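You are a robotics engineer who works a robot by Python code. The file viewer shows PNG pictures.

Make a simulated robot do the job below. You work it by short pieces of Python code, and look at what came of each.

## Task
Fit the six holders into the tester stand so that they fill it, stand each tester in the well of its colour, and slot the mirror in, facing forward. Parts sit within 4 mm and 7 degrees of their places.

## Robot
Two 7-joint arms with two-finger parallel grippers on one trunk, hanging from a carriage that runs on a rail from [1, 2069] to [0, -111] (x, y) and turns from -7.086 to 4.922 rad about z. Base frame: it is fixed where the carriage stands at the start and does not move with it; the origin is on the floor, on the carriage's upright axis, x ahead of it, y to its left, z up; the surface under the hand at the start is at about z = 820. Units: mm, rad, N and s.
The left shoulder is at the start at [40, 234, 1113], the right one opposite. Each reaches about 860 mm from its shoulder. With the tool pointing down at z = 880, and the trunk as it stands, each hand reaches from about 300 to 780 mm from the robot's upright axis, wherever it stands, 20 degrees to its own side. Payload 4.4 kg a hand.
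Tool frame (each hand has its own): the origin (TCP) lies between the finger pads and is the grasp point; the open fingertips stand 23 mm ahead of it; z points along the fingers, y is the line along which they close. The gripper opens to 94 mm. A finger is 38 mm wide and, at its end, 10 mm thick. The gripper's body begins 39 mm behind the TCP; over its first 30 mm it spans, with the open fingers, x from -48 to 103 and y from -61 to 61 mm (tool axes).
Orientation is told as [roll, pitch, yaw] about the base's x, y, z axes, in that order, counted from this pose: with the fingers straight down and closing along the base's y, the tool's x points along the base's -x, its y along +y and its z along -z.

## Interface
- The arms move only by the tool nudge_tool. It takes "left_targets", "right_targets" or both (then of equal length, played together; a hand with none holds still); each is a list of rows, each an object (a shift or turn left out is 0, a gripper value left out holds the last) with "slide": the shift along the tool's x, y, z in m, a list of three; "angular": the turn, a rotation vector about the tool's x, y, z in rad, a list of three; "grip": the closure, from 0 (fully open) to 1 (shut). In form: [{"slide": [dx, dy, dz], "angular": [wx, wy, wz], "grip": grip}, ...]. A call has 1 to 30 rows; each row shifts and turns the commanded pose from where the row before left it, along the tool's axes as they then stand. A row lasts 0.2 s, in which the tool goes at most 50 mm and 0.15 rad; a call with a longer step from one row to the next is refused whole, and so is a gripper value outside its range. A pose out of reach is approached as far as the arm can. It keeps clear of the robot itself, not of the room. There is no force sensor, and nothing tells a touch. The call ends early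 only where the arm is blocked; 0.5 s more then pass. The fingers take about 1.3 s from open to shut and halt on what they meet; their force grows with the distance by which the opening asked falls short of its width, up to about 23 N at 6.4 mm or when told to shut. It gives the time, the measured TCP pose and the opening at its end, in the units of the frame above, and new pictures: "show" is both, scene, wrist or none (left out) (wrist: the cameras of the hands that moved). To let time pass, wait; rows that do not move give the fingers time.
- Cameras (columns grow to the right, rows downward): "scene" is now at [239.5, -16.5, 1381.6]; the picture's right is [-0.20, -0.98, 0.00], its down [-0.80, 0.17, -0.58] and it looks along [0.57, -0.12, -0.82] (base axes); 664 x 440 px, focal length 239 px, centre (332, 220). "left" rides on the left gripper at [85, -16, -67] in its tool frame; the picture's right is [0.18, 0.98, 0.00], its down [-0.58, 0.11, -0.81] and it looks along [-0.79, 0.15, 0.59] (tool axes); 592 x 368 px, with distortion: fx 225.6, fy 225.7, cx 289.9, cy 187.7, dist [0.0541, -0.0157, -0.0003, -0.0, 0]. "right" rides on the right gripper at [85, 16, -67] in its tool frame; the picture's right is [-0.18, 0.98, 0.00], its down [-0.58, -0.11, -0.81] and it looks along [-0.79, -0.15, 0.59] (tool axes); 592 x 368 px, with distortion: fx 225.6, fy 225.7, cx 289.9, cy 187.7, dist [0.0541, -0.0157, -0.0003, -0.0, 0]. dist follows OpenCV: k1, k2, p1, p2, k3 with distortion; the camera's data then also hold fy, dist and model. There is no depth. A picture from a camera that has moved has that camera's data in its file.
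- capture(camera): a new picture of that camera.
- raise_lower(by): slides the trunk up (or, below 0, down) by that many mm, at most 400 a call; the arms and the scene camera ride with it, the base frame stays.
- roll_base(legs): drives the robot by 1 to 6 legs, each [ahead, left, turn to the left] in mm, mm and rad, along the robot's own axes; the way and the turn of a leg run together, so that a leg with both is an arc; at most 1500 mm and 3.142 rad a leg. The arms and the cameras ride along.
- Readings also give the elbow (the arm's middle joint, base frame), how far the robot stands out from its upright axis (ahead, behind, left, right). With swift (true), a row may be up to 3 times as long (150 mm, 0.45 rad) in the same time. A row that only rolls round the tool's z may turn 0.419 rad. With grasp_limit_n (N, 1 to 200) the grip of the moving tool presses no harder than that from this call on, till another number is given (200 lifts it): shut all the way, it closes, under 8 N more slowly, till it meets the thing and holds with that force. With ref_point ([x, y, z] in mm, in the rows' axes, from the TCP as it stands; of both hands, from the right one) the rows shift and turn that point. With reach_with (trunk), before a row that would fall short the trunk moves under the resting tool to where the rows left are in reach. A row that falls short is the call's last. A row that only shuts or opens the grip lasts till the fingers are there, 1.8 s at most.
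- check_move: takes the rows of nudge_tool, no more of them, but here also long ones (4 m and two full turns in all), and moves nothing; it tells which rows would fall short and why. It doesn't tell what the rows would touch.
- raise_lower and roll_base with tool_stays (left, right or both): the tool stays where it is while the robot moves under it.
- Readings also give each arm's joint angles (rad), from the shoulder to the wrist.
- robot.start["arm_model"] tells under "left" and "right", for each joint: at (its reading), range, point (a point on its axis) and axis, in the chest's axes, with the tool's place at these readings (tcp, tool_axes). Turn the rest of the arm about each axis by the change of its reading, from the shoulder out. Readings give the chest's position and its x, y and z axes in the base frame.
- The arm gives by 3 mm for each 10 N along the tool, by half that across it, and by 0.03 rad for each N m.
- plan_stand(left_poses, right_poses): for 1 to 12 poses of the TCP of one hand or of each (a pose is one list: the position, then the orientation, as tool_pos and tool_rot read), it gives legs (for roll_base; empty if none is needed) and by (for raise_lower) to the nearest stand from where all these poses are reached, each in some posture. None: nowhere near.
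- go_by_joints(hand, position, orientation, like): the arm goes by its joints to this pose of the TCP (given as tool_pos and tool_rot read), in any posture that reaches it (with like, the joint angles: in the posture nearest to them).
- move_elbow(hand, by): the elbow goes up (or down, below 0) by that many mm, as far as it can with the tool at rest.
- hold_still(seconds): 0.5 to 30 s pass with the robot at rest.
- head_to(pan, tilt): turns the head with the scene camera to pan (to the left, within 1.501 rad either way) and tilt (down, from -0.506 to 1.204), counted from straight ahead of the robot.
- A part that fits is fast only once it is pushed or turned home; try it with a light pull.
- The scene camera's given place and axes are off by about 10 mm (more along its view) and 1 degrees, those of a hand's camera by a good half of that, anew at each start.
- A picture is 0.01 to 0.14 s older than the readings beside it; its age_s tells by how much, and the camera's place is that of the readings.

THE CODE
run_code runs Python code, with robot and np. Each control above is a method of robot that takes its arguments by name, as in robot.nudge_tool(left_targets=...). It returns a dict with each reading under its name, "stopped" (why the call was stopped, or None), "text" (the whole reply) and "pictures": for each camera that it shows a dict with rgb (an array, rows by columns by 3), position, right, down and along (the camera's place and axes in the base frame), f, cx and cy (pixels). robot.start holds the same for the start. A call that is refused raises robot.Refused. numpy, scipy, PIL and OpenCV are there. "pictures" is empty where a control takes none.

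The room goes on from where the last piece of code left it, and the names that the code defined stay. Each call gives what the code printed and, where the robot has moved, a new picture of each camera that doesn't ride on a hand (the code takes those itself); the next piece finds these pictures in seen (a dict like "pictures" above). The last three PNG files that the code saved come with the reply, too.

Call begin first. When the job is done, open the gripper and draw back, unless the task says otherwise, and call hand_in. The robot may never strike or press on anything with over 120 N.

Request:
begin()

```text
The code runs in /workdir/runs/start0.
t: 0.0
left_tool_pos: [559.9, 73.7, 1147.5]
left_tool_rot: [0.002, 0.0, 0.001]
left_finger_gap: 94.1
left_joint angles: [1.695, 0.316, -1.183, 1.389, 1.616, -2.011, 1.107]
left_elbow: [403.0, 323.2, 1168.4]
right_tool_pos: [431.8, -390.6, 1156.6]
right_tool_rot: [-0.001, -0.001, 0.0]
right_finger_gap: 94.0
right_joint angles: [1.881, 1.18, -1.356, 1.864, 1.85, -2.011, 0.757]
right_elbow: [200.2, -568.7, 1172.4]
trunk travel left (down, up): [-250.0, 520.0]
robot x, y, heading: [1.2, 0.7, 0.001]
stands out: [612.0, 94.0, 404.0, 643.0]
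chest position: [-0.2, -0.3, 1113.0]
chest axes: [[1.0, 0.0, 0.0], [0.0, 1.0, 0.0], [0.0, 0.0, 1.0]]
head pan, tilt: [-0.204, 0.955]
at 0 s; pictures: scene
```

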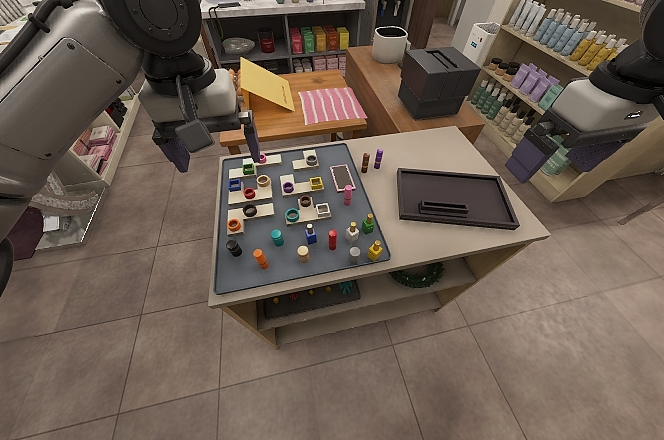

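```python
from PIL import Image
import cv2, json
print(robot.start.keys())
print(robot.start['arm_model'])
def save(p,name,scale=2,crop=None):
    im=Image.fromarray(p['rgb'] if isinstance(p,dict) else p)
    if crop: im=im.crop(crop)
    im=im.resize((int(im.width*scale),int(im.height*scale)),Image.LANCZOS)
    im.save(name)
s=robot.capture(camera='scene'); print(s.keys()); 
S0=s['pictures']['scene']
print({k:v for k,v in S0.items() if k!='rgb'})
save(S0,'scene.png',4,(200,120,560,320))
l=robot.capture(camera='left')['pictures']['left']; r=robot.capture(camera='right')['pictures']['right']
print({k:v for k,v in l.items() if k!='rgb'})
save(l,'l.png');save(r,'r.png')
```

```text
dict_keys(['stopped', 'text', 't', 'left_tool_pos', 'left_tool_rot', 'left_finger_gap', 'left_joint angles', 'left_elbow', 'right_tool_pos', 'right_tool_rot', 'right_finger_gap', 'right_joint angles', 'right_elbow', 'trunk travel left (down, up)', 'robot x, y, heading', 'stands out', 'chest position', 'chest axes', 'head pan, tilt', 'pictures', 'arm_model'])
{'left': {'at': [1.69489, 0.31538, -1.18316, 1.38893, 1.6167, -2.0101, 1.10724], 'range': [[-1.15192, 2.96706], [-0.40143, 2.56563], [-2.56563, 2.56563], [0.03491, 2.51327], [-2.86234, 2.86234], [-2.00713, 2.00713], [-3.00197, 3.00197]], 'point': [[40.0, 161.4, 0.0], [40.0, 234.4, 0.0], [146.0, 269.2, 13.2], [400.7, 323.0, 56.9], [470.6, 253.2, 102.5], [560.2, 74.0, 196.6], [560.2, 74.0, 141.6]], 'axis': [[0.0, -1.0, 0.0], [-0.1238, 0.0, 0.9923], [-0.9434, -0.3101, -0.1177], [0.2309, -0.3594, -0.9041], [-0.4049, 0.8095, -0.4252], [-0.8944, -0.4473, 0.0001], [0.0001, 0.0, 1.0]], 'slides': [False, False, False, False, False, False, False], 'tcp': [560.2, 74.0, 34.6], 'tool_axes': [[-1.0, -0.0001, 0.0001], [-0.0001, 1.0, 0.0], [-0.0001, 0.0, -1.0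]]}, 'right': {'at': [1.88146, 1.18054, -1.3563, 1.86401, 1.84935, -2.0101, 0.75817], 'range': [[-1.15192, 2.96706], [-0.40143, 2.56563], [-2.56563, 2.56563], [0.03491, 2.51327], [-2.86234, 2.86234], [-2.00713, 2.00713], [-3.00197, 3.00197]], 'point': [[40.0, -161.4, 0.0], [40.0, -234.3, 0.0], [80.7, -338.3, 13.1], [200.5, -569.1, 58.5], [286.9, -528.5, 110.6], [432.3, -390.6, 204.6], [432.3, -390.6, 149.6]], 'axis': [[0.0, -1.0, 0.0], [0.3057, 0.0, -0.9521], [0.3622, -0.9248, 0.1163], [-0.4861, -0.081, 0.8701], [0.6566, 0.6232, 0.4248], [0.688, -0.7257, 0.0009], [0.0003, -0.001, -1.0]], 'slides': [False, False, False, False, False, False, False], 'tcp': [432.3, -390.7, 42.6], 'tool_axes': [[-1.0, -0.0007, -0.0003], [-0.0007, 1.0, -0.001], [0.0003, -0.001, -1.0]]}}
dict_keys(['stopped', 'text', 'taken', 'pictures'])
{'position': array([ 239.5,  -16.5, 1381.6]), 'right': array([-0.2029, -0.9792,  0.    ]), 'down': array([-0.7993,  0.1656, -0.5776]), 'along': array([ 0.5656, -0.1172, -0.8163]), 'f': 239.4, 'cx': 332.0, 'cy': 220.0, 'age_s': 0.03}
{'position': array([ 474.8,   58.2, 1212.9]), 'right': array([-0.1847,  0.9828,  0.    ]), 'down': array([0.5821, 0.1094, 0.8058]), 'along': array([ 0.7919,  0.1489, -0.5923]), 'f': 225.6, 'cx': 289.9, 'cy': 187.7, 'fy': 225.7, 'dist': array([ 0.0541, -0.0157, -0.0003, -0.    ,  0.    ]), 'model': 'radial', 'age_s': 0.014}
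at 0 s; pictures: scene.png, l.png, r.png
```

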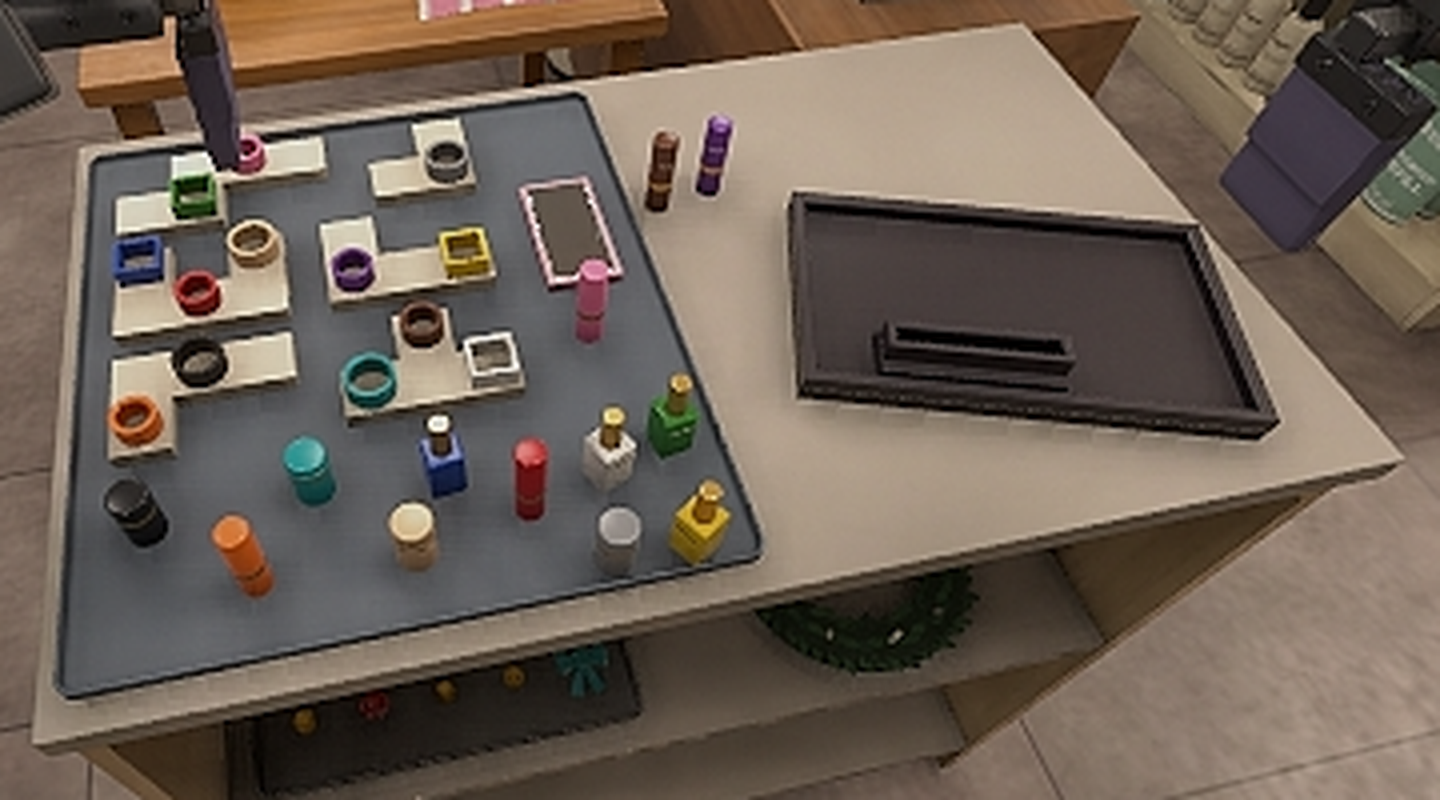

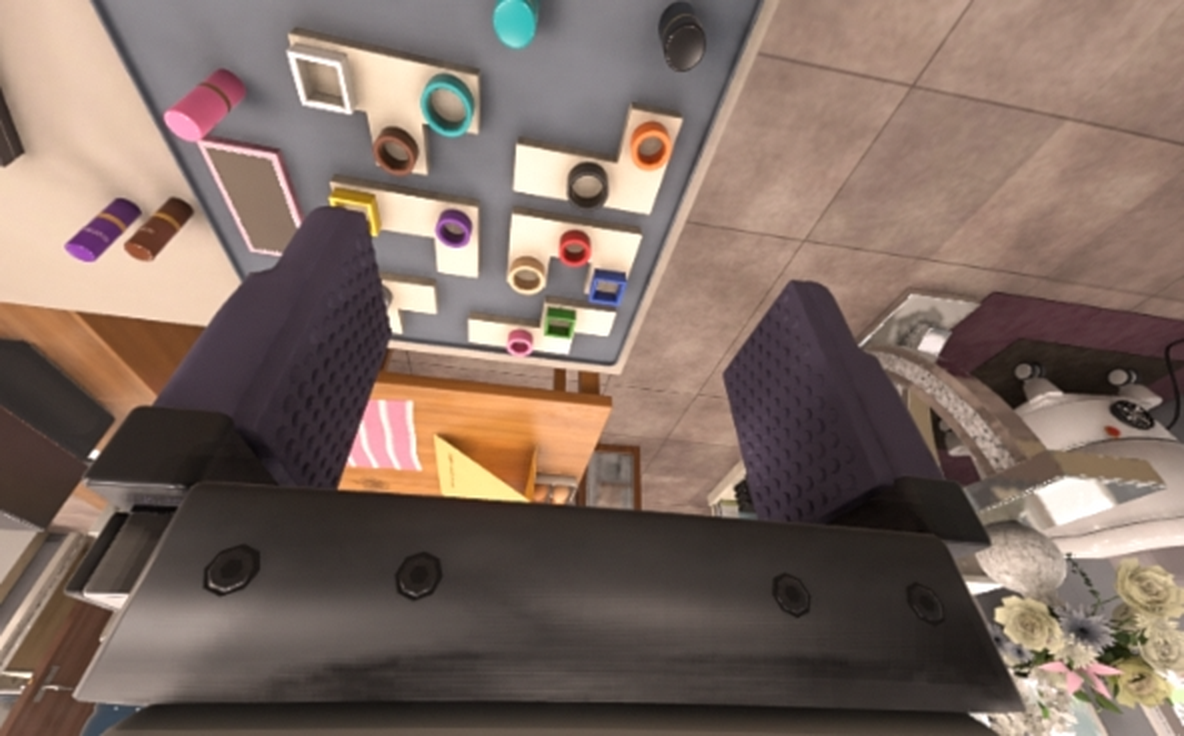

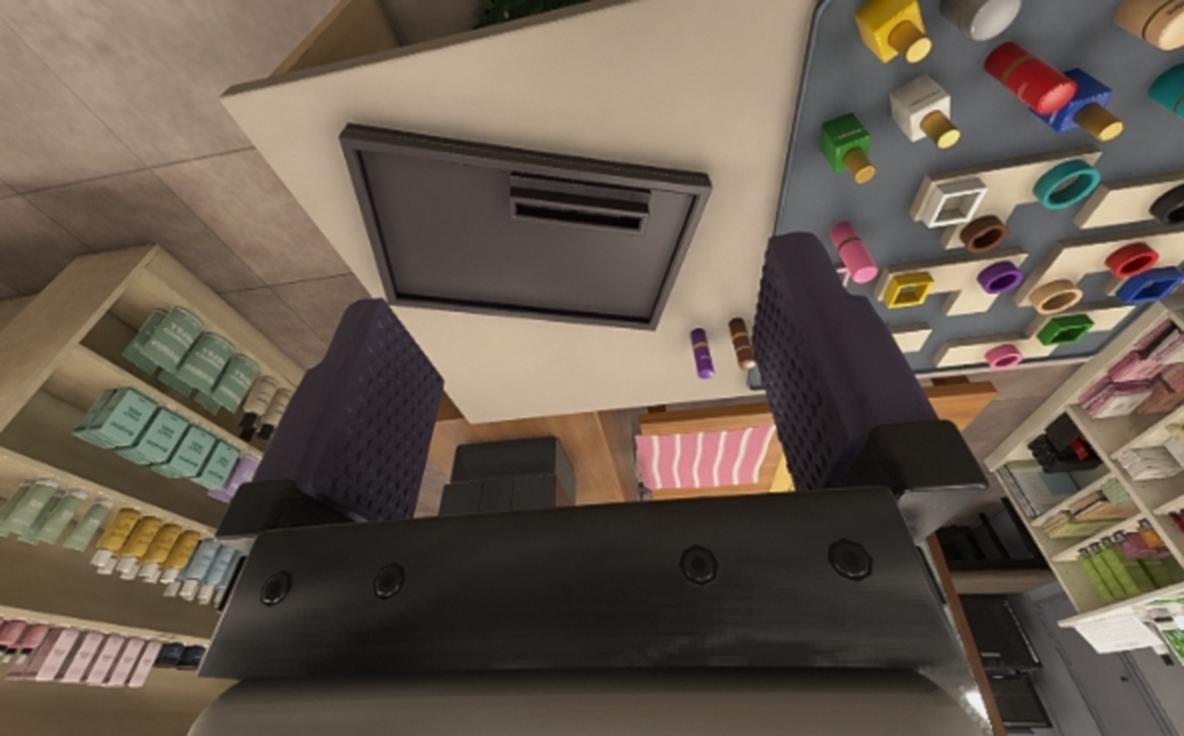

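```python
from scipy.spatial.transform import Rotation as Rot
R0=np.diag([-1.,1,-1])
def rpy2R(rpy): return Rot.from_euler('xyz',rpy).as_matrix()@R0
def R2rpy(R): return Rot.from_matrix(R@R0).as_euler('xyz')
def camR(p): return np.stack([p['right'],p['down'],p['along']],1)
def proj(p,P):
    P=np.asarray(P,float); sh=P.shape[:-1]
    q=(P.reshape(-1,3)-p['position'])@camR(p)
    z=np.where(q[:,2]>1,q[:,2],np.nan)
    x=q[:,0]/z;y=q[:,1]/z
    if 'dist' in p:
        k1,k2,p1,p2,k3=p['dist']; r2=x*x+y*y
        bad=r2>3.2
        f=1+k1*r2+k2*r2**2+k3*r2**3
        x,y=x*f+2*p1*x*y+p2*(r2+2*x*x), y*f+p1*(r2+2*y*y)+2*p2*x*y
        x[bad]=np.nan
    return np.stack([p['f']*x+p['cx'],p.get('fy',p['f'])*y+p['cy']],1).reshape(*sh,2)
def ray(p,uv):
    uv=np.asarray(uv,float).reshape(-1,2)
    K=np.array([[p['f'],0,p['cx']],[0,p.get('fy',p['f']),p['cy']],[0,0,1]])
    if 'dist' in p:
        n=cv2.undistortPointsIter(uv.reshape(-1,1,2),K,np.array(p['dist']),None,None,(3,50,1e-9)).reshape(-1,2)
    else: n=(uv-[p['cx'],p['cy']])/p['f']
    d=np.c_[n,np.ones(len(n))]@camR(p).T
    return d/np.linalg.norm(d,axis=1,keepdims=True)
def hit(p,uv,z):
    d=ray(p,uv); t=(z-p['position'][2])/d[:,2]
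    return np.squeeze(p['position']+d*t[:,None])
from PIL import ImageDraw
def ortho(p,z,xr,yr,res=2.0,grid=50,name=None):
    # picture: up = +x, right = -y
    xs=np.arange(xr[1],xr[0],-1/res); ys=np.arange(yr[1],yr[0],-1/res)
    X,Y=np.meshgrid(xs,ys,indexing='ij')
    uv=proj(p,np.stack([X,Y,np.full_like(X,z)],-1)); uv=np.nan_to_num(uv,nan=-10).astype(np.float32)
    im=cv2.remap(p['rgb'],uv[...,0],uv[...,1],cv2.INTER_CUBIC)
    if name:
        I=Image.fromarray(im); d=ImageDraw.Draw(I,'RGBA')
        if grid:
            for x in np.arange(np.ceil(xr[0]/grid)*grid,xr[1],grid):
                v=(xr[1]-x)*res; d.line([(0,v),(I.width,v)],fill=(0,255,255,70)); d.text((2,v),str(int(x)),fill=(255,255,0))
            for y in np.arange(np.ceil(yr[0]/grid)*grid,yr[1],grid):
                u=(yr[1]-y)*res; d.line([(u,0),(u,I.height)],fill=(0,255,255,70)); d.text((u+2,2),str(int(y)),fill=(255,255,0))
        I.save(name)
    return im
ortho(S0,820,(330,950),(-680,280),1.5,name='o1.png')
ortho(l,820,(330,950),(-680,280),1.5,name='o2.png')
ortho(r,820,(330,950),(-680,280),1.5,name='o3.png');
```

```text
at 0 s; pictures: o1.png, o2.png, o3.png
```

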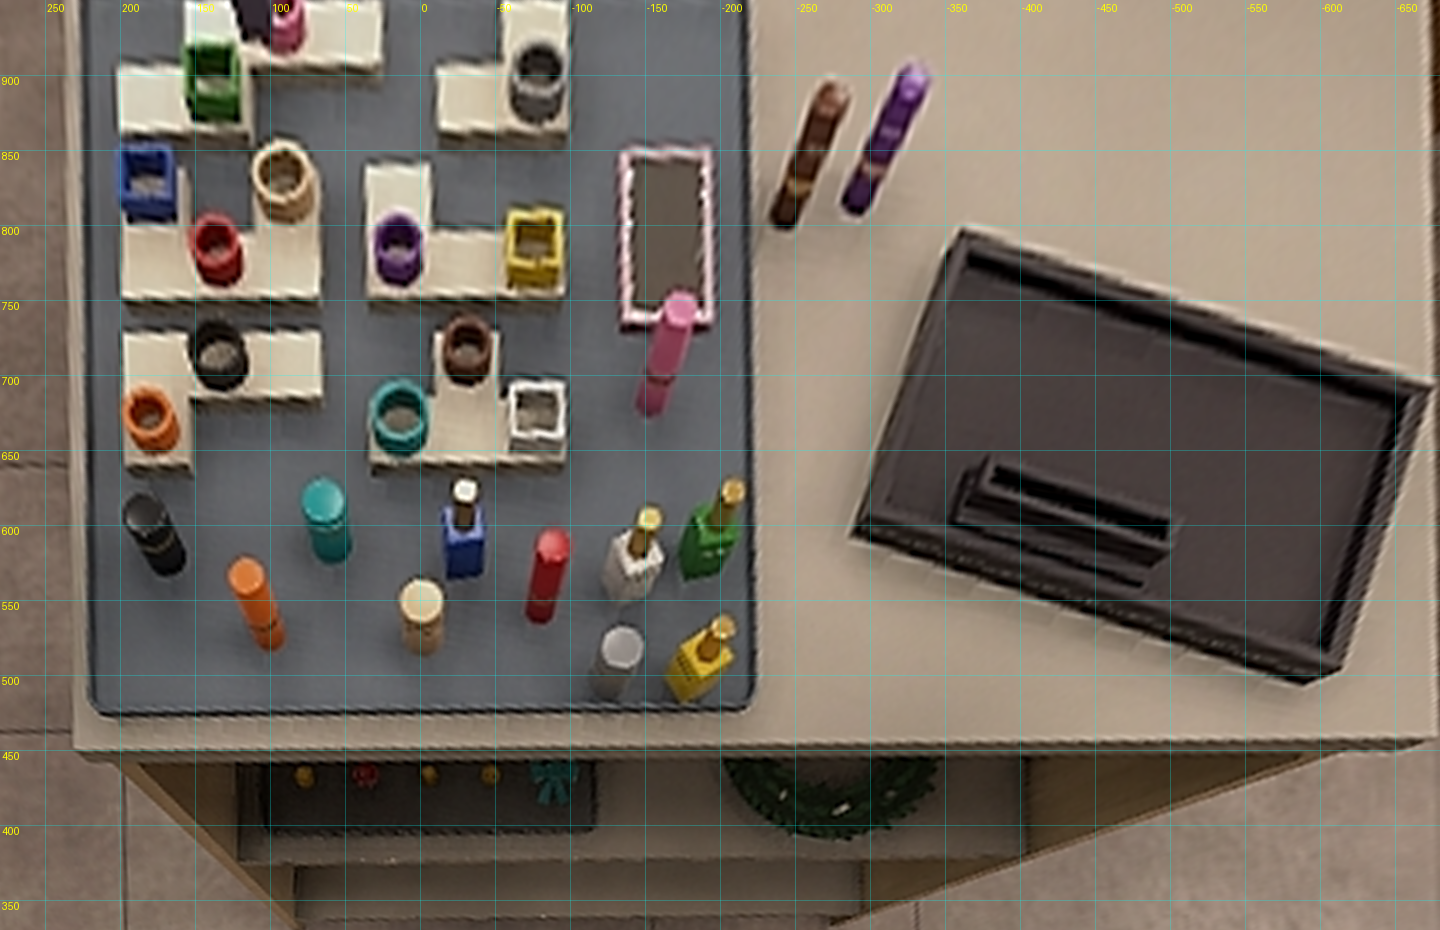

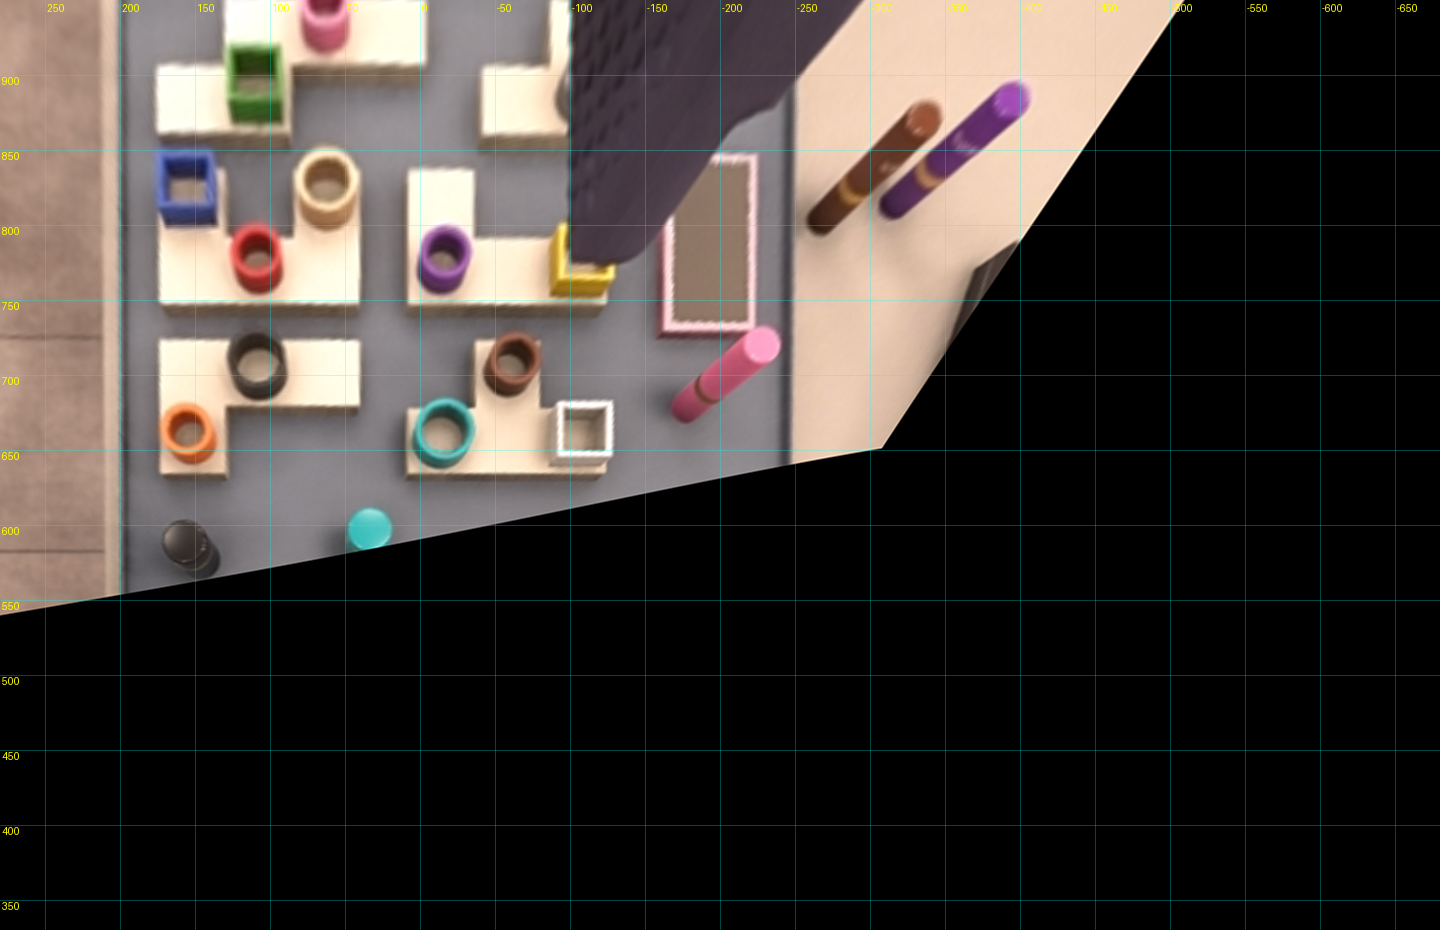

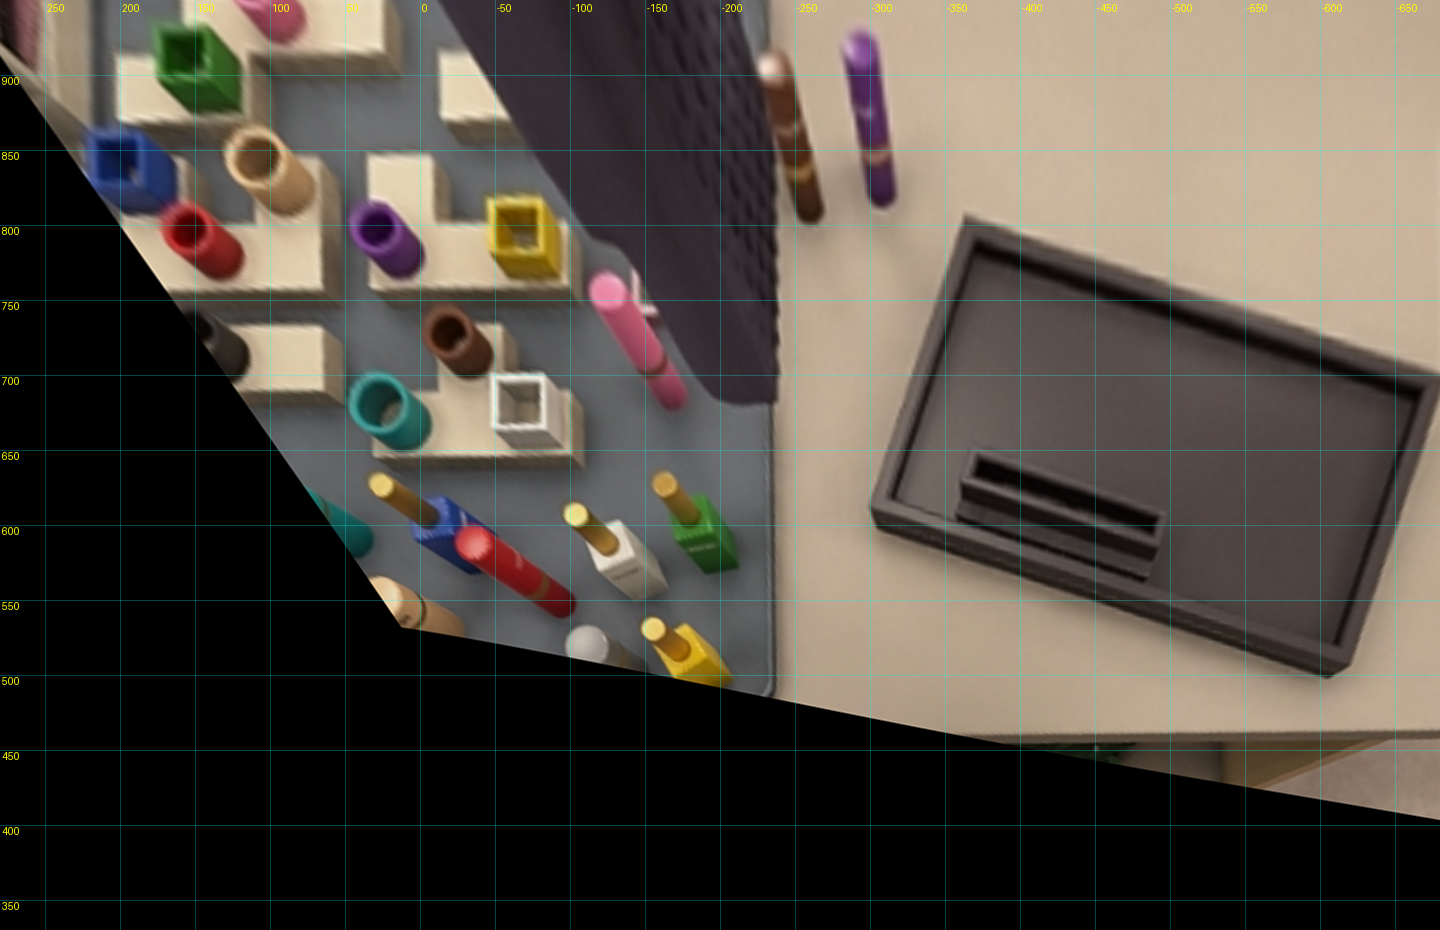

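```python
import time, pickle
ST={k:v for k,v in robot.start.items()}
def upd(res):
    for k,v in res.items():
        if k not in('pictures',): ST[k]=v
    if res.get('stopped'): print('STOPPED:',res['stopped'])
    return res
def pose(h): return np.array(ST[h+'_tool_pos'],float), rpy2R(ST[h+'_tool_rot'])
def Rdown(yaw=0,pitch=0,roll=0): return rpy2R(np.radians([roll,pitch,yaw]))
def mkrows(p0,Ra,p1,Rb,step=40,astep=0.13,n=None):
    rv=Rot.from_matrix(Ra.T@Rb).as_rotvec()
    if n is None: n=int(max(1,np.ceil(np.linalg.norm(p1-p0)/step),np.ceil(np.linalg.norm(rv)/astep)))
    rows=[];R=Ra
    for i in range(n):
        rows.append({'slide':(R.T@((p1-p0)/n)/1000).tolist(),'angular':(rv/n).tolist()})
        R=R@Rot.from_rotvec(rv/n).as_matrix()
    return rows
def move(h,p=None,R=None,step=40,astep=0.13,verbose=True,**kw):
    p0,Ra=pose(h)
    p=p0 if p is None else np.array(p,float); R=Ra if R is None else R
    rows=mkrows(p0,Ra,p,R,step,astep)
    for i in range(0,len(rows),30):
        res=upd(robot.nudge_tool(**{h+'_targets':rows[i:i+30]},**kw))
        if res['stopped']: break
    p1,R1=pose(h)
    if verbose: print(h,'at',p1.round(1),'err',(p1-p).round(1),np.degrees(Rot.from_matrix(R1@R.T).as_rotvec()).round(2),'gap',ST[h+'_finger_gap'])
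    return res
def check(h,p,R):
    p0,Ra=pose(h)
    rows=mkrows(p0,Ra,np.array(p,float),R,n=10)
    return robot.check_move(**{h+'_targets':rows})
VIEWS=[]
def snap(h):
    p=robot.capture(camera=h)['pictures'][h]
    p=dict(p); p['cam']=h
    if h!='scene': p['tp'],p['tR']=pose(h)
    p['base']=np.array(ST['robot x, y, heading']); p['id']=len(VIEWS)
    VIEWS.append(p); return p
v=snap('left');v=snap('right');v=snap('scene')
c=check('right',[560,-450,1020],Rdown(0,25)); print(c['text'])
print(Rdown(0,25))
```

```text
every row is in reach
[[-0.90630779  0.         -0.42261826]
 [ 0.          1.          0.        ]
 [ 0.42261826  0.         -0.90630779]]
at 0 s; pictures: scene
```

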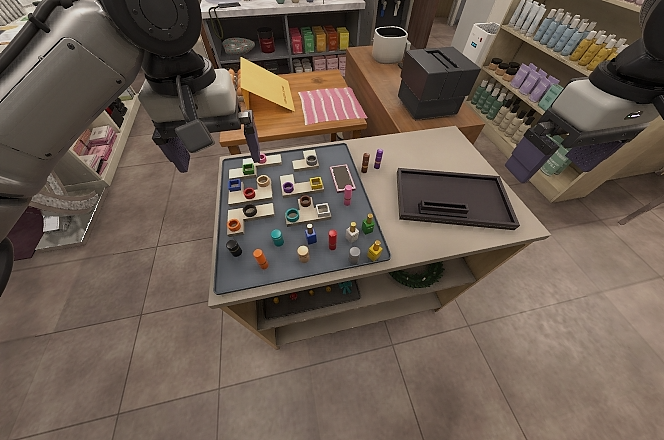

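```python
move('right',[520,-440,1020],Rdown(-15,0))
v=snap('right'); save(v,'a.png',2)
move('right',[580,-450,960],Rdown(-15,15))
v=snap('right'); save(v,'b.png',2)
print({k:ST[k] for k in ST if k not in('text','arm_model','pictures')})
```

```text
right at [ 521.3 -442.6 1016.9] err [ 1.3 -2.6 -3.1] [ 0.18  0.01 -0.07] gap 94.0
right at [ 580.4 -444.8  961.1] err [0.4 5.2 1.1] [0.08 0.29 0.27] gap 94.0
{'stopped': None, 't': 2.6, 'left_tool_pos': [559.9, 74.9, 1147.6], 'left_tool_rot': [0.002, 0.0, 0.001], 'left_finger_gap': 94.1, 'left_joint angles': [1.698, 0.314, -1.182, 1.384, 1.618, -2.012, 1.107], 'left_elbow': [400.3, 320.3, 1169.3], 'right_tool_pos': [580.4, -444.8, 961.1], 'right_tool_rot': [0.0, 0.267, -0.257], 'right_finger_gap': 94.0, 'right_joint angles': [1.625, 0.894, -1.653, 1.145, 1.749, -1.78, 0.52], 'right_elbow': [298.4, -501.9, 1121.7], 'trunk travel left (down, up)': [-250.0, 520.0], 'robot x, y, heading': [1.2, 0.7, 0.001], 'stands out': [677.0, 94.0, 403.0, 575.0], 'chest position': [0.5, 0.0, 1111.0], 'chest axes': [[1.0, 0.0, 0.0001], [0.0, 1.0, 0.0001], [-0.0001, -0.0001, 1.0]], 'head pan, tilt': [-0.204, 0.955], "right joints allow a turn about the tool's z of": [2.443, -3.491]}
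at 3 s; pictures: scene, a.png, b.png
```

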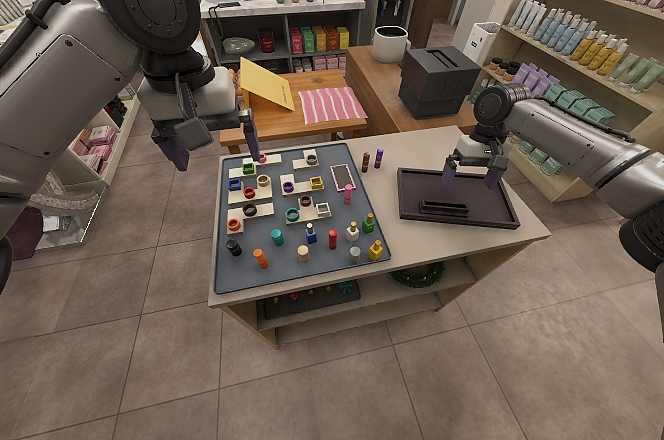

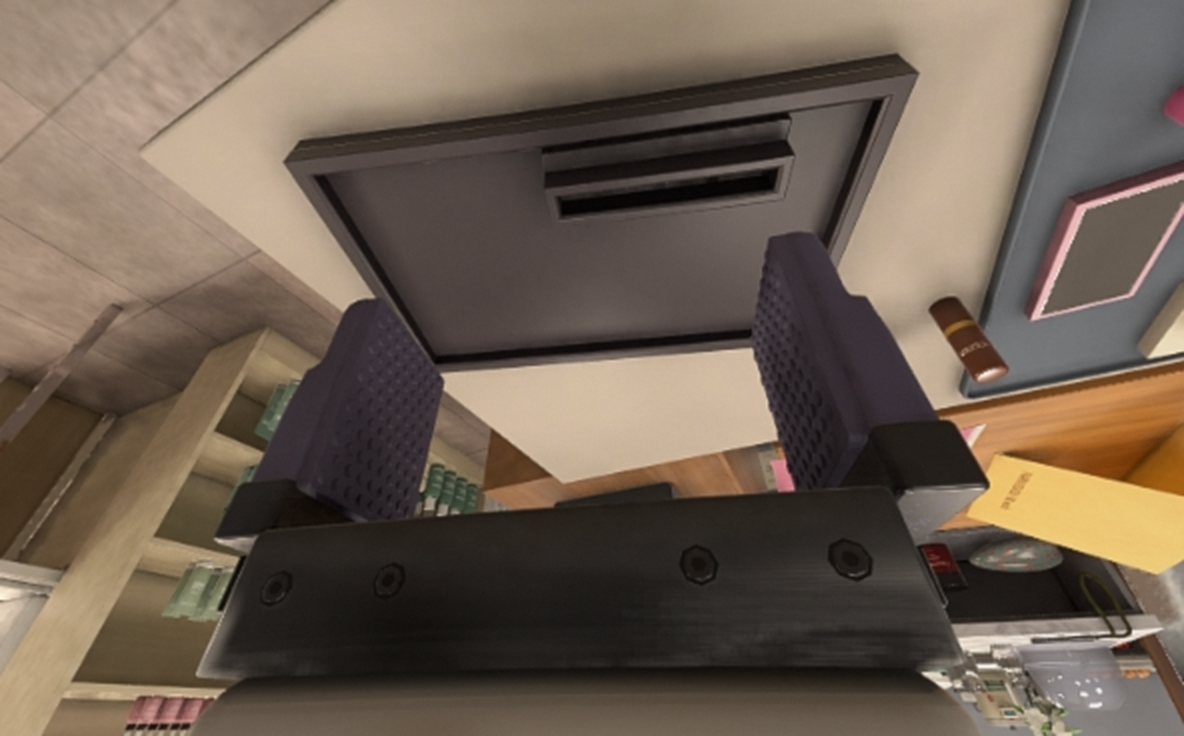

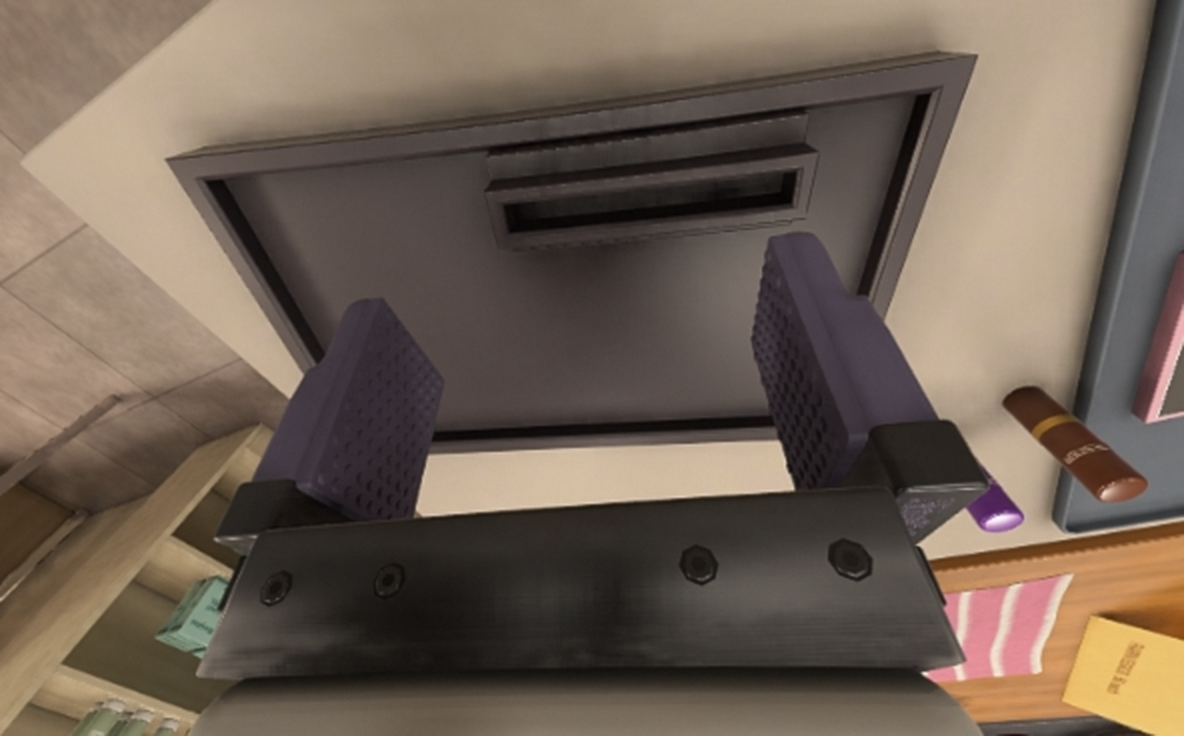

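```python
for i in range(2):
    r_=upd(robot.hold_still(seconds=0.7)); print(r_['t'],r_['right_tool_pos'],r_['right_tool_rot'],r_['chest position'])
for i in range(2):
    r_=upd(robot.nudge_tool(right_targets=[{}])); print(r_['t'],r_['right_tool_pos'],r_['right_tool_rot'],r_['chest position'])
for i in range(3):
    move('right',[580,-450,960],Rdown(-15,15)); print(ST['t'])
print(ST['text'])
```

```text
3.3 [580.1, -445.1, 961.6] [-0.002, 0.261, -0.257] [0.4, -0.2, 1111.0]
4.0 [580.0, -445.1, 961.6] [-0.002, 0.261, -0.257] [0.4, -0.2, 1111.0]
4.2 [580.0, -445.1, 961.6] [-0.002, 0.261, -0.257] [0.4, -0.2, 1111.0]
4.5 [580.0, -445.1, 961.6] [-0.002, 0.261, -0.257] [0.4, -0.2, 1111.0]
right at [ 582.5 -451.8  959.8] err [ 2.5 -1.8 -0.2] [-0.12 -0.02 -0.33] gap 94.0
5.1
right at [ 578.  -450.   959.6] err [-2.   0.  -0.4] [-0.09  0.1   0.13] gap 94.0
5.6
right at [ 579.1 -449.9  961.5] err [-0.9  0.1  1.5] [-0.09  0.1   0.13] gap 94.0
6.1
t: 6.1
left_tool_pos: [559.8, 74.7, 1147.5]
left_tool_rot: [0.002, 0.0, 0.001]
left_finger_gap: 94.1
left_joint angles: [1.698, 0.314, -1.182, 1.386, 1.618, -2.012, 1.107]
left_elbow: [400.3, 320.3, 1169.3]
right_tool_pos: [579.1, -449.9, 961.5]
right_tool_rot: [-0.002, 0.263, -0.26]
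right_finger_gap: 94.0
right_joint angles: [1.625, 0.901, -1.649, 1.145, 1.744, -1.782, 0.513]
right_elbow: [297.0, -509.0, 1124.4]
right joints allow a turn about the tool's z of: [2.443, -3.491]
trunk travel left (down, up): [-250.0, 520.0]
robot x, y, heading: [1.2, 0.7, 0.001]
stands out: [675.0, 94.0, 403.0, 577.0]
chest position: [0.4, -0.2, 1111.0]
chest axes: [[1.0, 0.0, 0.0], [0.0, 1.0, 0.0], [0.0, 0.0, 1.0]]
head pan, tilt: [-0.204, 0.955]
at 6 s; pictures: scene
```

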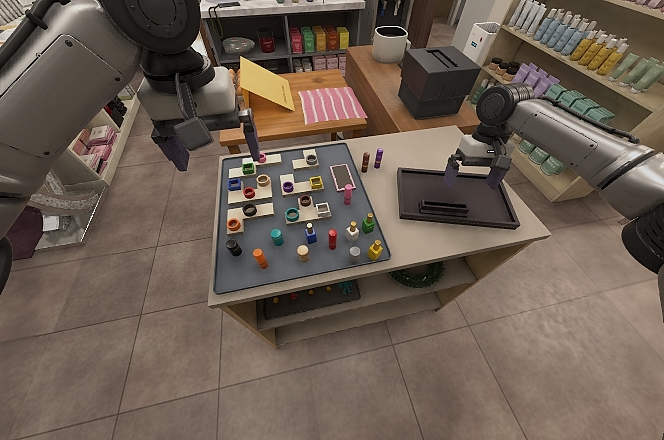

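```python
def perr(h,p,R):
    p1,R1=pose(h); return p1-p, np.degrees(Rot.from_matrix(R1@R.T).as_rotvec())
def fine(h,p,R,tol=0.7,atol=0.3,n=6,gain=0.7,verbose=True):
    p=np.array(p,float)
    for i in range(n):
        e,a=perr(h,p,R)
        if np.abs(e).max()<tol and np.abs(a).max()<atol: break
        if np.linalg.norm(e)>15: print('fine: error too large',e); break
        p0,Ra=pose(h)
        Rb=Rot.from_rotvec(-np.radians(a)*gain).as_matrix()@Ra
        res=upd(robot.nudge_tool(**{h+'_targets':mkrows(p0,Ra,p0-e*gain,Rb,n=1)+[{}]}))
        if res['stopped']: break
    e,a=perr(h,p,R)
    if verbose: print(h,'fine',i,pose(h)[0].round(1),'err',e.round(1),a.round(2),'gap',ST[h+'_finger_gap'])
def rest(t=0.5): return upd(robot.hold_still(seconds=t))
def look(h,p,R,name=None):
    res=move(h,p,R); rest(0.6); v=snap(h)
    if name: save(v,name,2)
    return v
def sheet(vs,name,cols=3,scale=0.85):
    ims=[cv2.resize(v['rgb'] if isinstance(v,dict) else v,None,fx=scale,fy=scale,interpolation=cv2.INTER_AREA if scale<1 else cv2.INTER_CUBIC) for v in vs]
    H=max(i.shape[0] for i in ims);W=max(i.shape[1] for i in ims)
    rows=(len(ims)+cols-1)//cols
    out=np.zeros((rows*H,cols*W,3),np.uint8)
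    for k,i in enumerate(ims): out[k//cols*H:k//cols*H+i.shape[0],k%cols*W:k%cols*W+i.shape[1]]=i
    Image.fromarray(out).save(name)
VIEWS[-1]['bad']=True;VIEWS[-2]['bad']=True  # not settled
v=snap('right')
LP=[([540,60,1080],(0,10,0)),([480,40,1020],(0,10,0)),([560,40,1000],(0,20,0)),([640,40,990],(0,15,0)),([640,120,990],(-25,10,0)),([560,180,1000],(-45,10,0)),([540,-40,1020],(-20,15,0)),([600,-60,1010],(25,15,0)),([600,40,1040],(10,25,10))]
for p,a in LP:
    print(check('left',p,Rdown(*a))['text'])
```

```text
every row is in reach
every row is in reach
every row is in reach
every row is in reach
every row is in reach
every row is in reach
every row is in reach
every row is in reach
every row is in reach
at 6 s; pictures: scene
```

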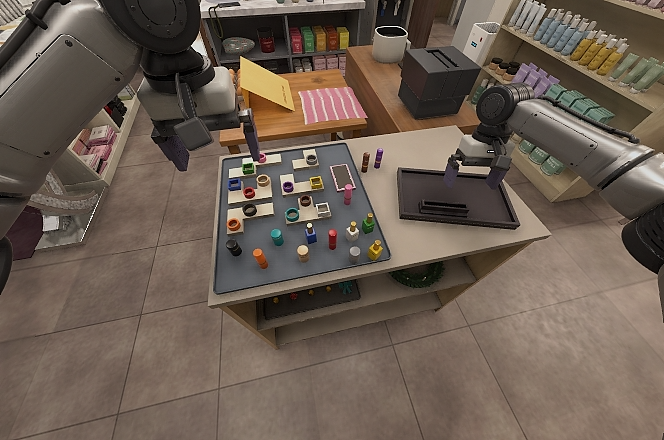

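```python
n0=len(VIEWS)
for p,a in LP:
    look('left',p,Rdown(*a))
sheet(VIEWS[n0:],'a.png')
save(VIEWS[n0+3],'b.png',2.4)
```

```text
left at [ 538.5   57.6 1079. ] err [-1.5 -2.4 -1. ] [-0.   -0.09 -0.06] gap 94.1
left at [ 481.    40.6 1019.6] err [ 1.   0.6 -0.4] [-0.06 -0.2   0.01] gap 94.1
left at [561.8  41.4 998.6] err [ 1.8  1.4 -1.4] [-0.21  0.57 -0.21] gap 94.1
left at [642.   38.1 992.2] err [ 2.  -1.9  2.2] [0.06 0.01 0.1 ] gap 94.1
left at [639.4 121.8 990.9] err [-0.6  1.8  0.9] [ 0.14  0.03 -0.23] gap 94.1
left at [558.3 182.9 996.5] err [-1.7  2.9 -3.5] [ 0.02 -0.3   0.1 ] gap 94.1
left at [ 539.3  -39.9 1025.6] err [-0.7  0.1  5.6] [-0.05  0.03  0.13] gap 94.1
left at [ 603.9  -61.  1009.9] err [ 3.9 -1.  -0.1] [ 0.02 -0.04 -0.02] gap 94.1
left at [ 596.7   39.7 1038.4] err [-3.3 -0.3 -1.6] [ 0.03 -0.01  0.13] gap 94.1
at 22 s; pictures: scene, a.png, b.png
```

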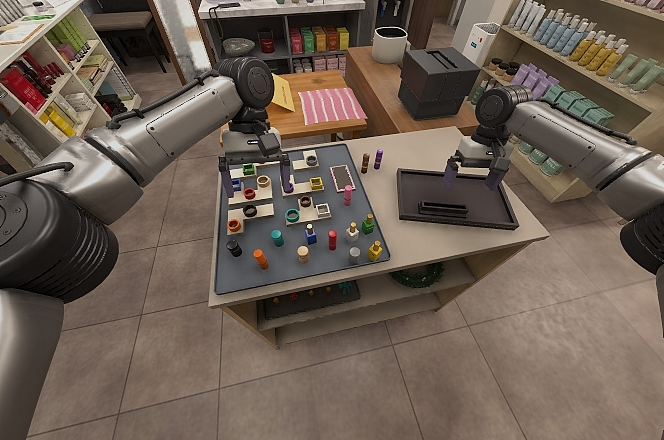

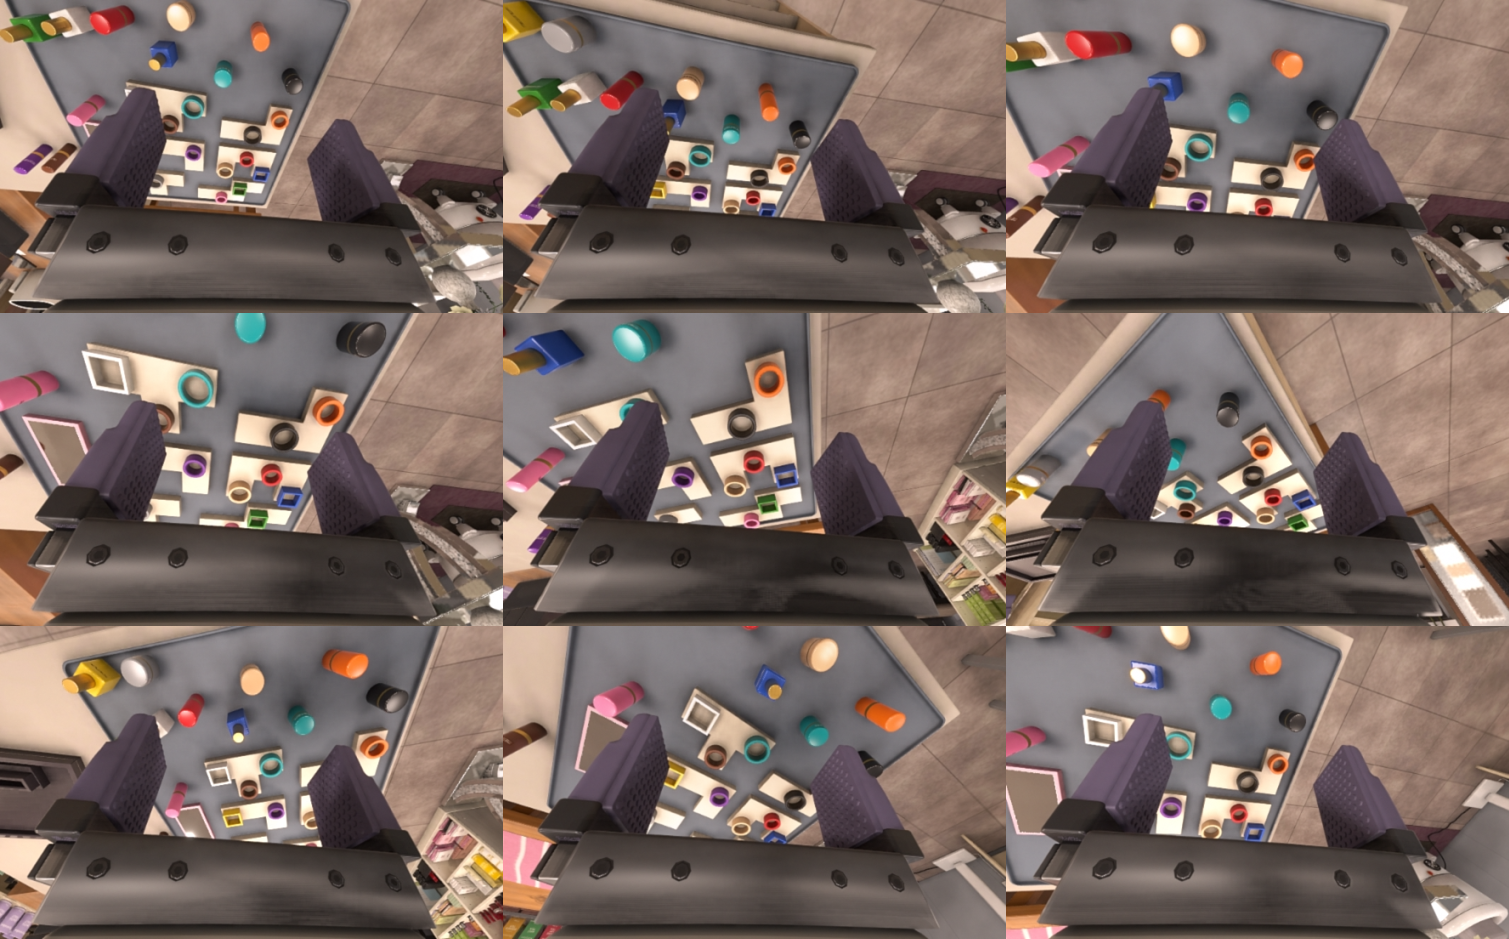

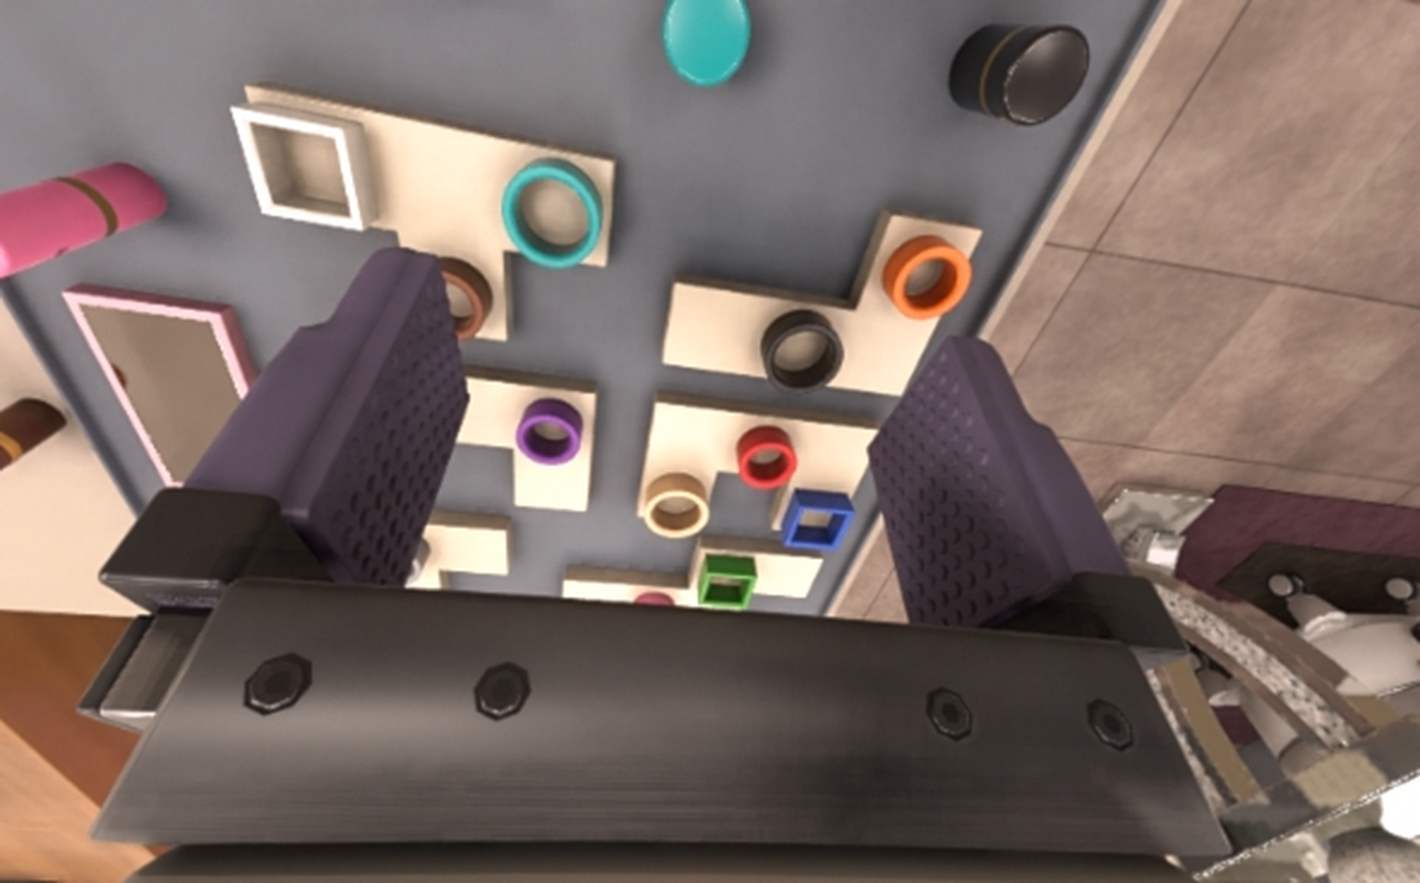

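```python
move('left',[480,330,1100],Rdown(0,10))
hs=[]
for pan,tilt in [(1.4,0.7),(0.7,0.7),(-0.7,0.7),(-1.4,0.7)]:
    res=upd(robot.head_to(pan=pan,tilt=tilt)); hs.append(res['pictures']['scene'])
sheet(hs,'a.png',2,1.0)
upd(robot.head_to(pan=-0.204,tilt=0.955))
RP=[([540,-300,1040],(10,10,0)),([540,-150,1060],(10,10,0)),([480,-100,1020],(10,10,0)),([560,-60,1000],(10,20,0)),([640,-80,990],(10,15,0)),([640,-160,990],(35,10,0)),([560,-220,1000],(55,10,0)),([560,0,1020],(25,15,0)),([600,0,1010],(-20,15,0)),([600,-60,1040],(0,25,-10)),([660,-160,990],(0,10,0))]
for p,a in RP:
    print(check('right',p,Rdown(*a))['text'])
```

```text
left at [ 483.1  328.5 1099.1] err [ 3.1 -1.5 -0.9] [-0.23 -0.03 -0.07] gap 94.1
every row is in reach
every row is in reach
every row is in reach
every row is in reach
every row is in reach
every row is in reach
every row is in reach
every row is in reach
every row is in reach
every row is in reach
every row is in reach
at 33 s; pictures: scene, a.png
```

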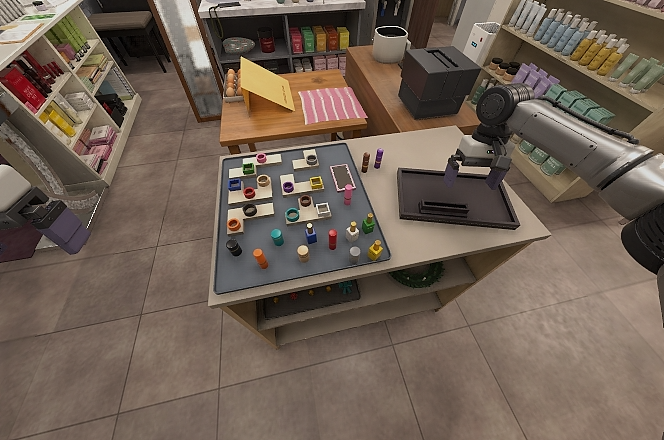

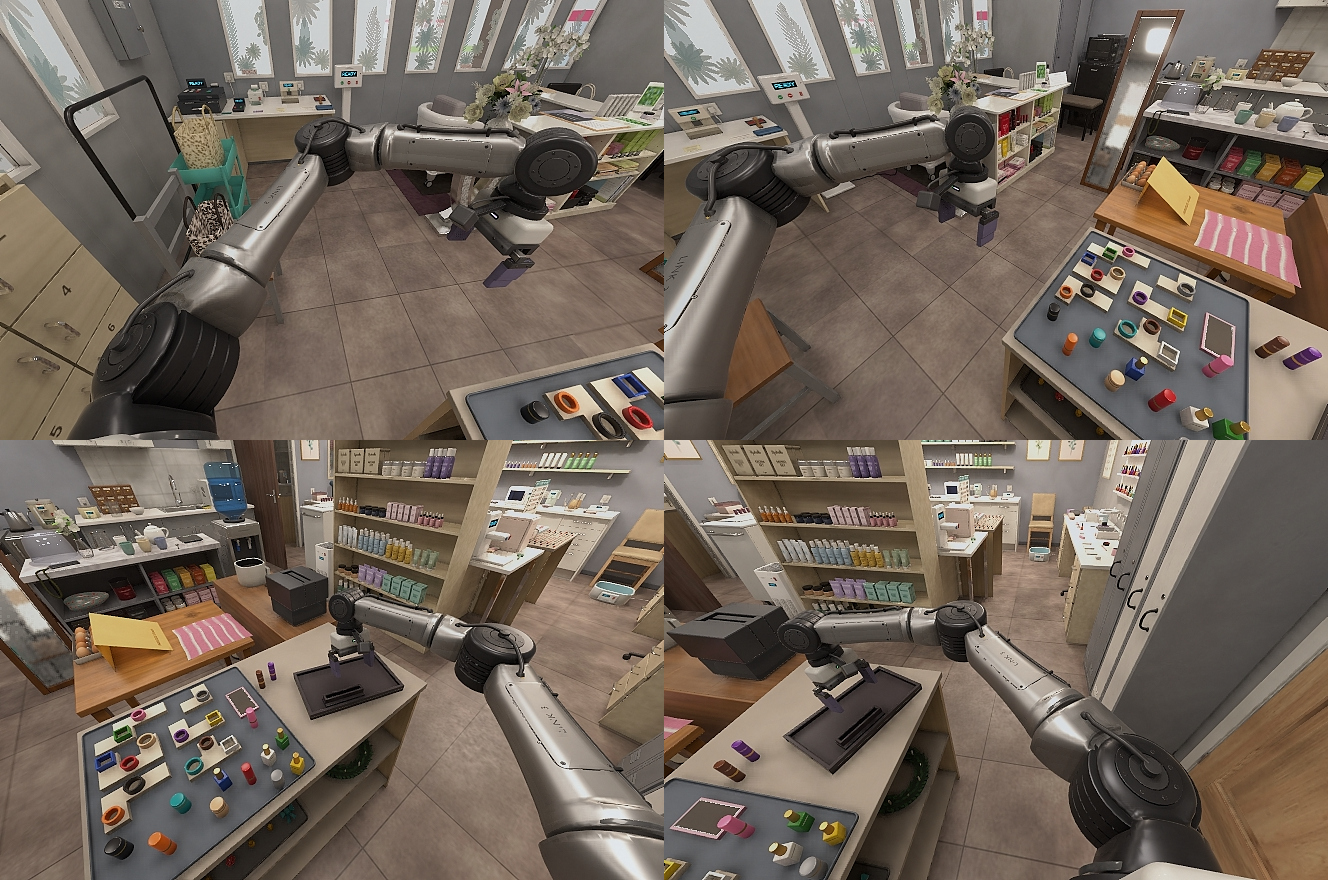

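```python
HS=hs
n0=len(VIEWS)
for p,a in RP:
    look('right',p,Rdown(*a))
sheet(VIEWS[n0:],'a.png',3,0.8)
save(VIEWS[-1],'b.png',2.4)
```

```text
right at [ 540.8 -297.8 1040.4] err [0.8 2.2 0.4] [ 0.13 -0.07  0.06] gap 94.0
right at [ 538.  -151.7 1063.2] err [-2.  -1.7  3.2] [ 0.12 -0.01 -0.05] gap 94.0
right at [ 481.  -101.1 1018.5] err [ 1.  -1.1 -1.5] [-0.33 -0.09 -0.09] gap 94.0
right at [558.5 -59.9 998.2] err [-1.5  0.1 -1.8] [ 0.07 -0.11 -0.16] gap 94.0
right at [642.3 -79.8 989.7] err [ 2.3  0.2 -0.3] [-0.3   0.42  0.2 ] gap 94.0
right at [ 639.3 -156.6  991.5] err [-0.7  3.4  1.5] [0.23 0.26 0.29] gap 94.0
right at [ 559.3 -225.6  997.5] err [-0.7 -5.6 -2.5] [ 0.16 -0.32  0.03] gap 94.0
right at [ 557.     2.4 1017.7] err [-3.   2.4 -2.3] [-0.47  0.36 -0.12] gap 94.0
right at [ 605.1    2.4 1011.9] err [5.1 2.4 1.9] [ 0.26 -0.08 -0.24] gap 94.0
right at [ 595.9  -61.5 1037.9] err [-4.1 -1.5 -2.1] [0.13 0.04 0.05] gap 94.0
right at [ 662.3 -159.7  990. ] err [2.3 0.3 0. ] [ 0.17 -0.15 -0.14] gap 94.0
at 53 s; pictures: scene, a.png, b.png
```

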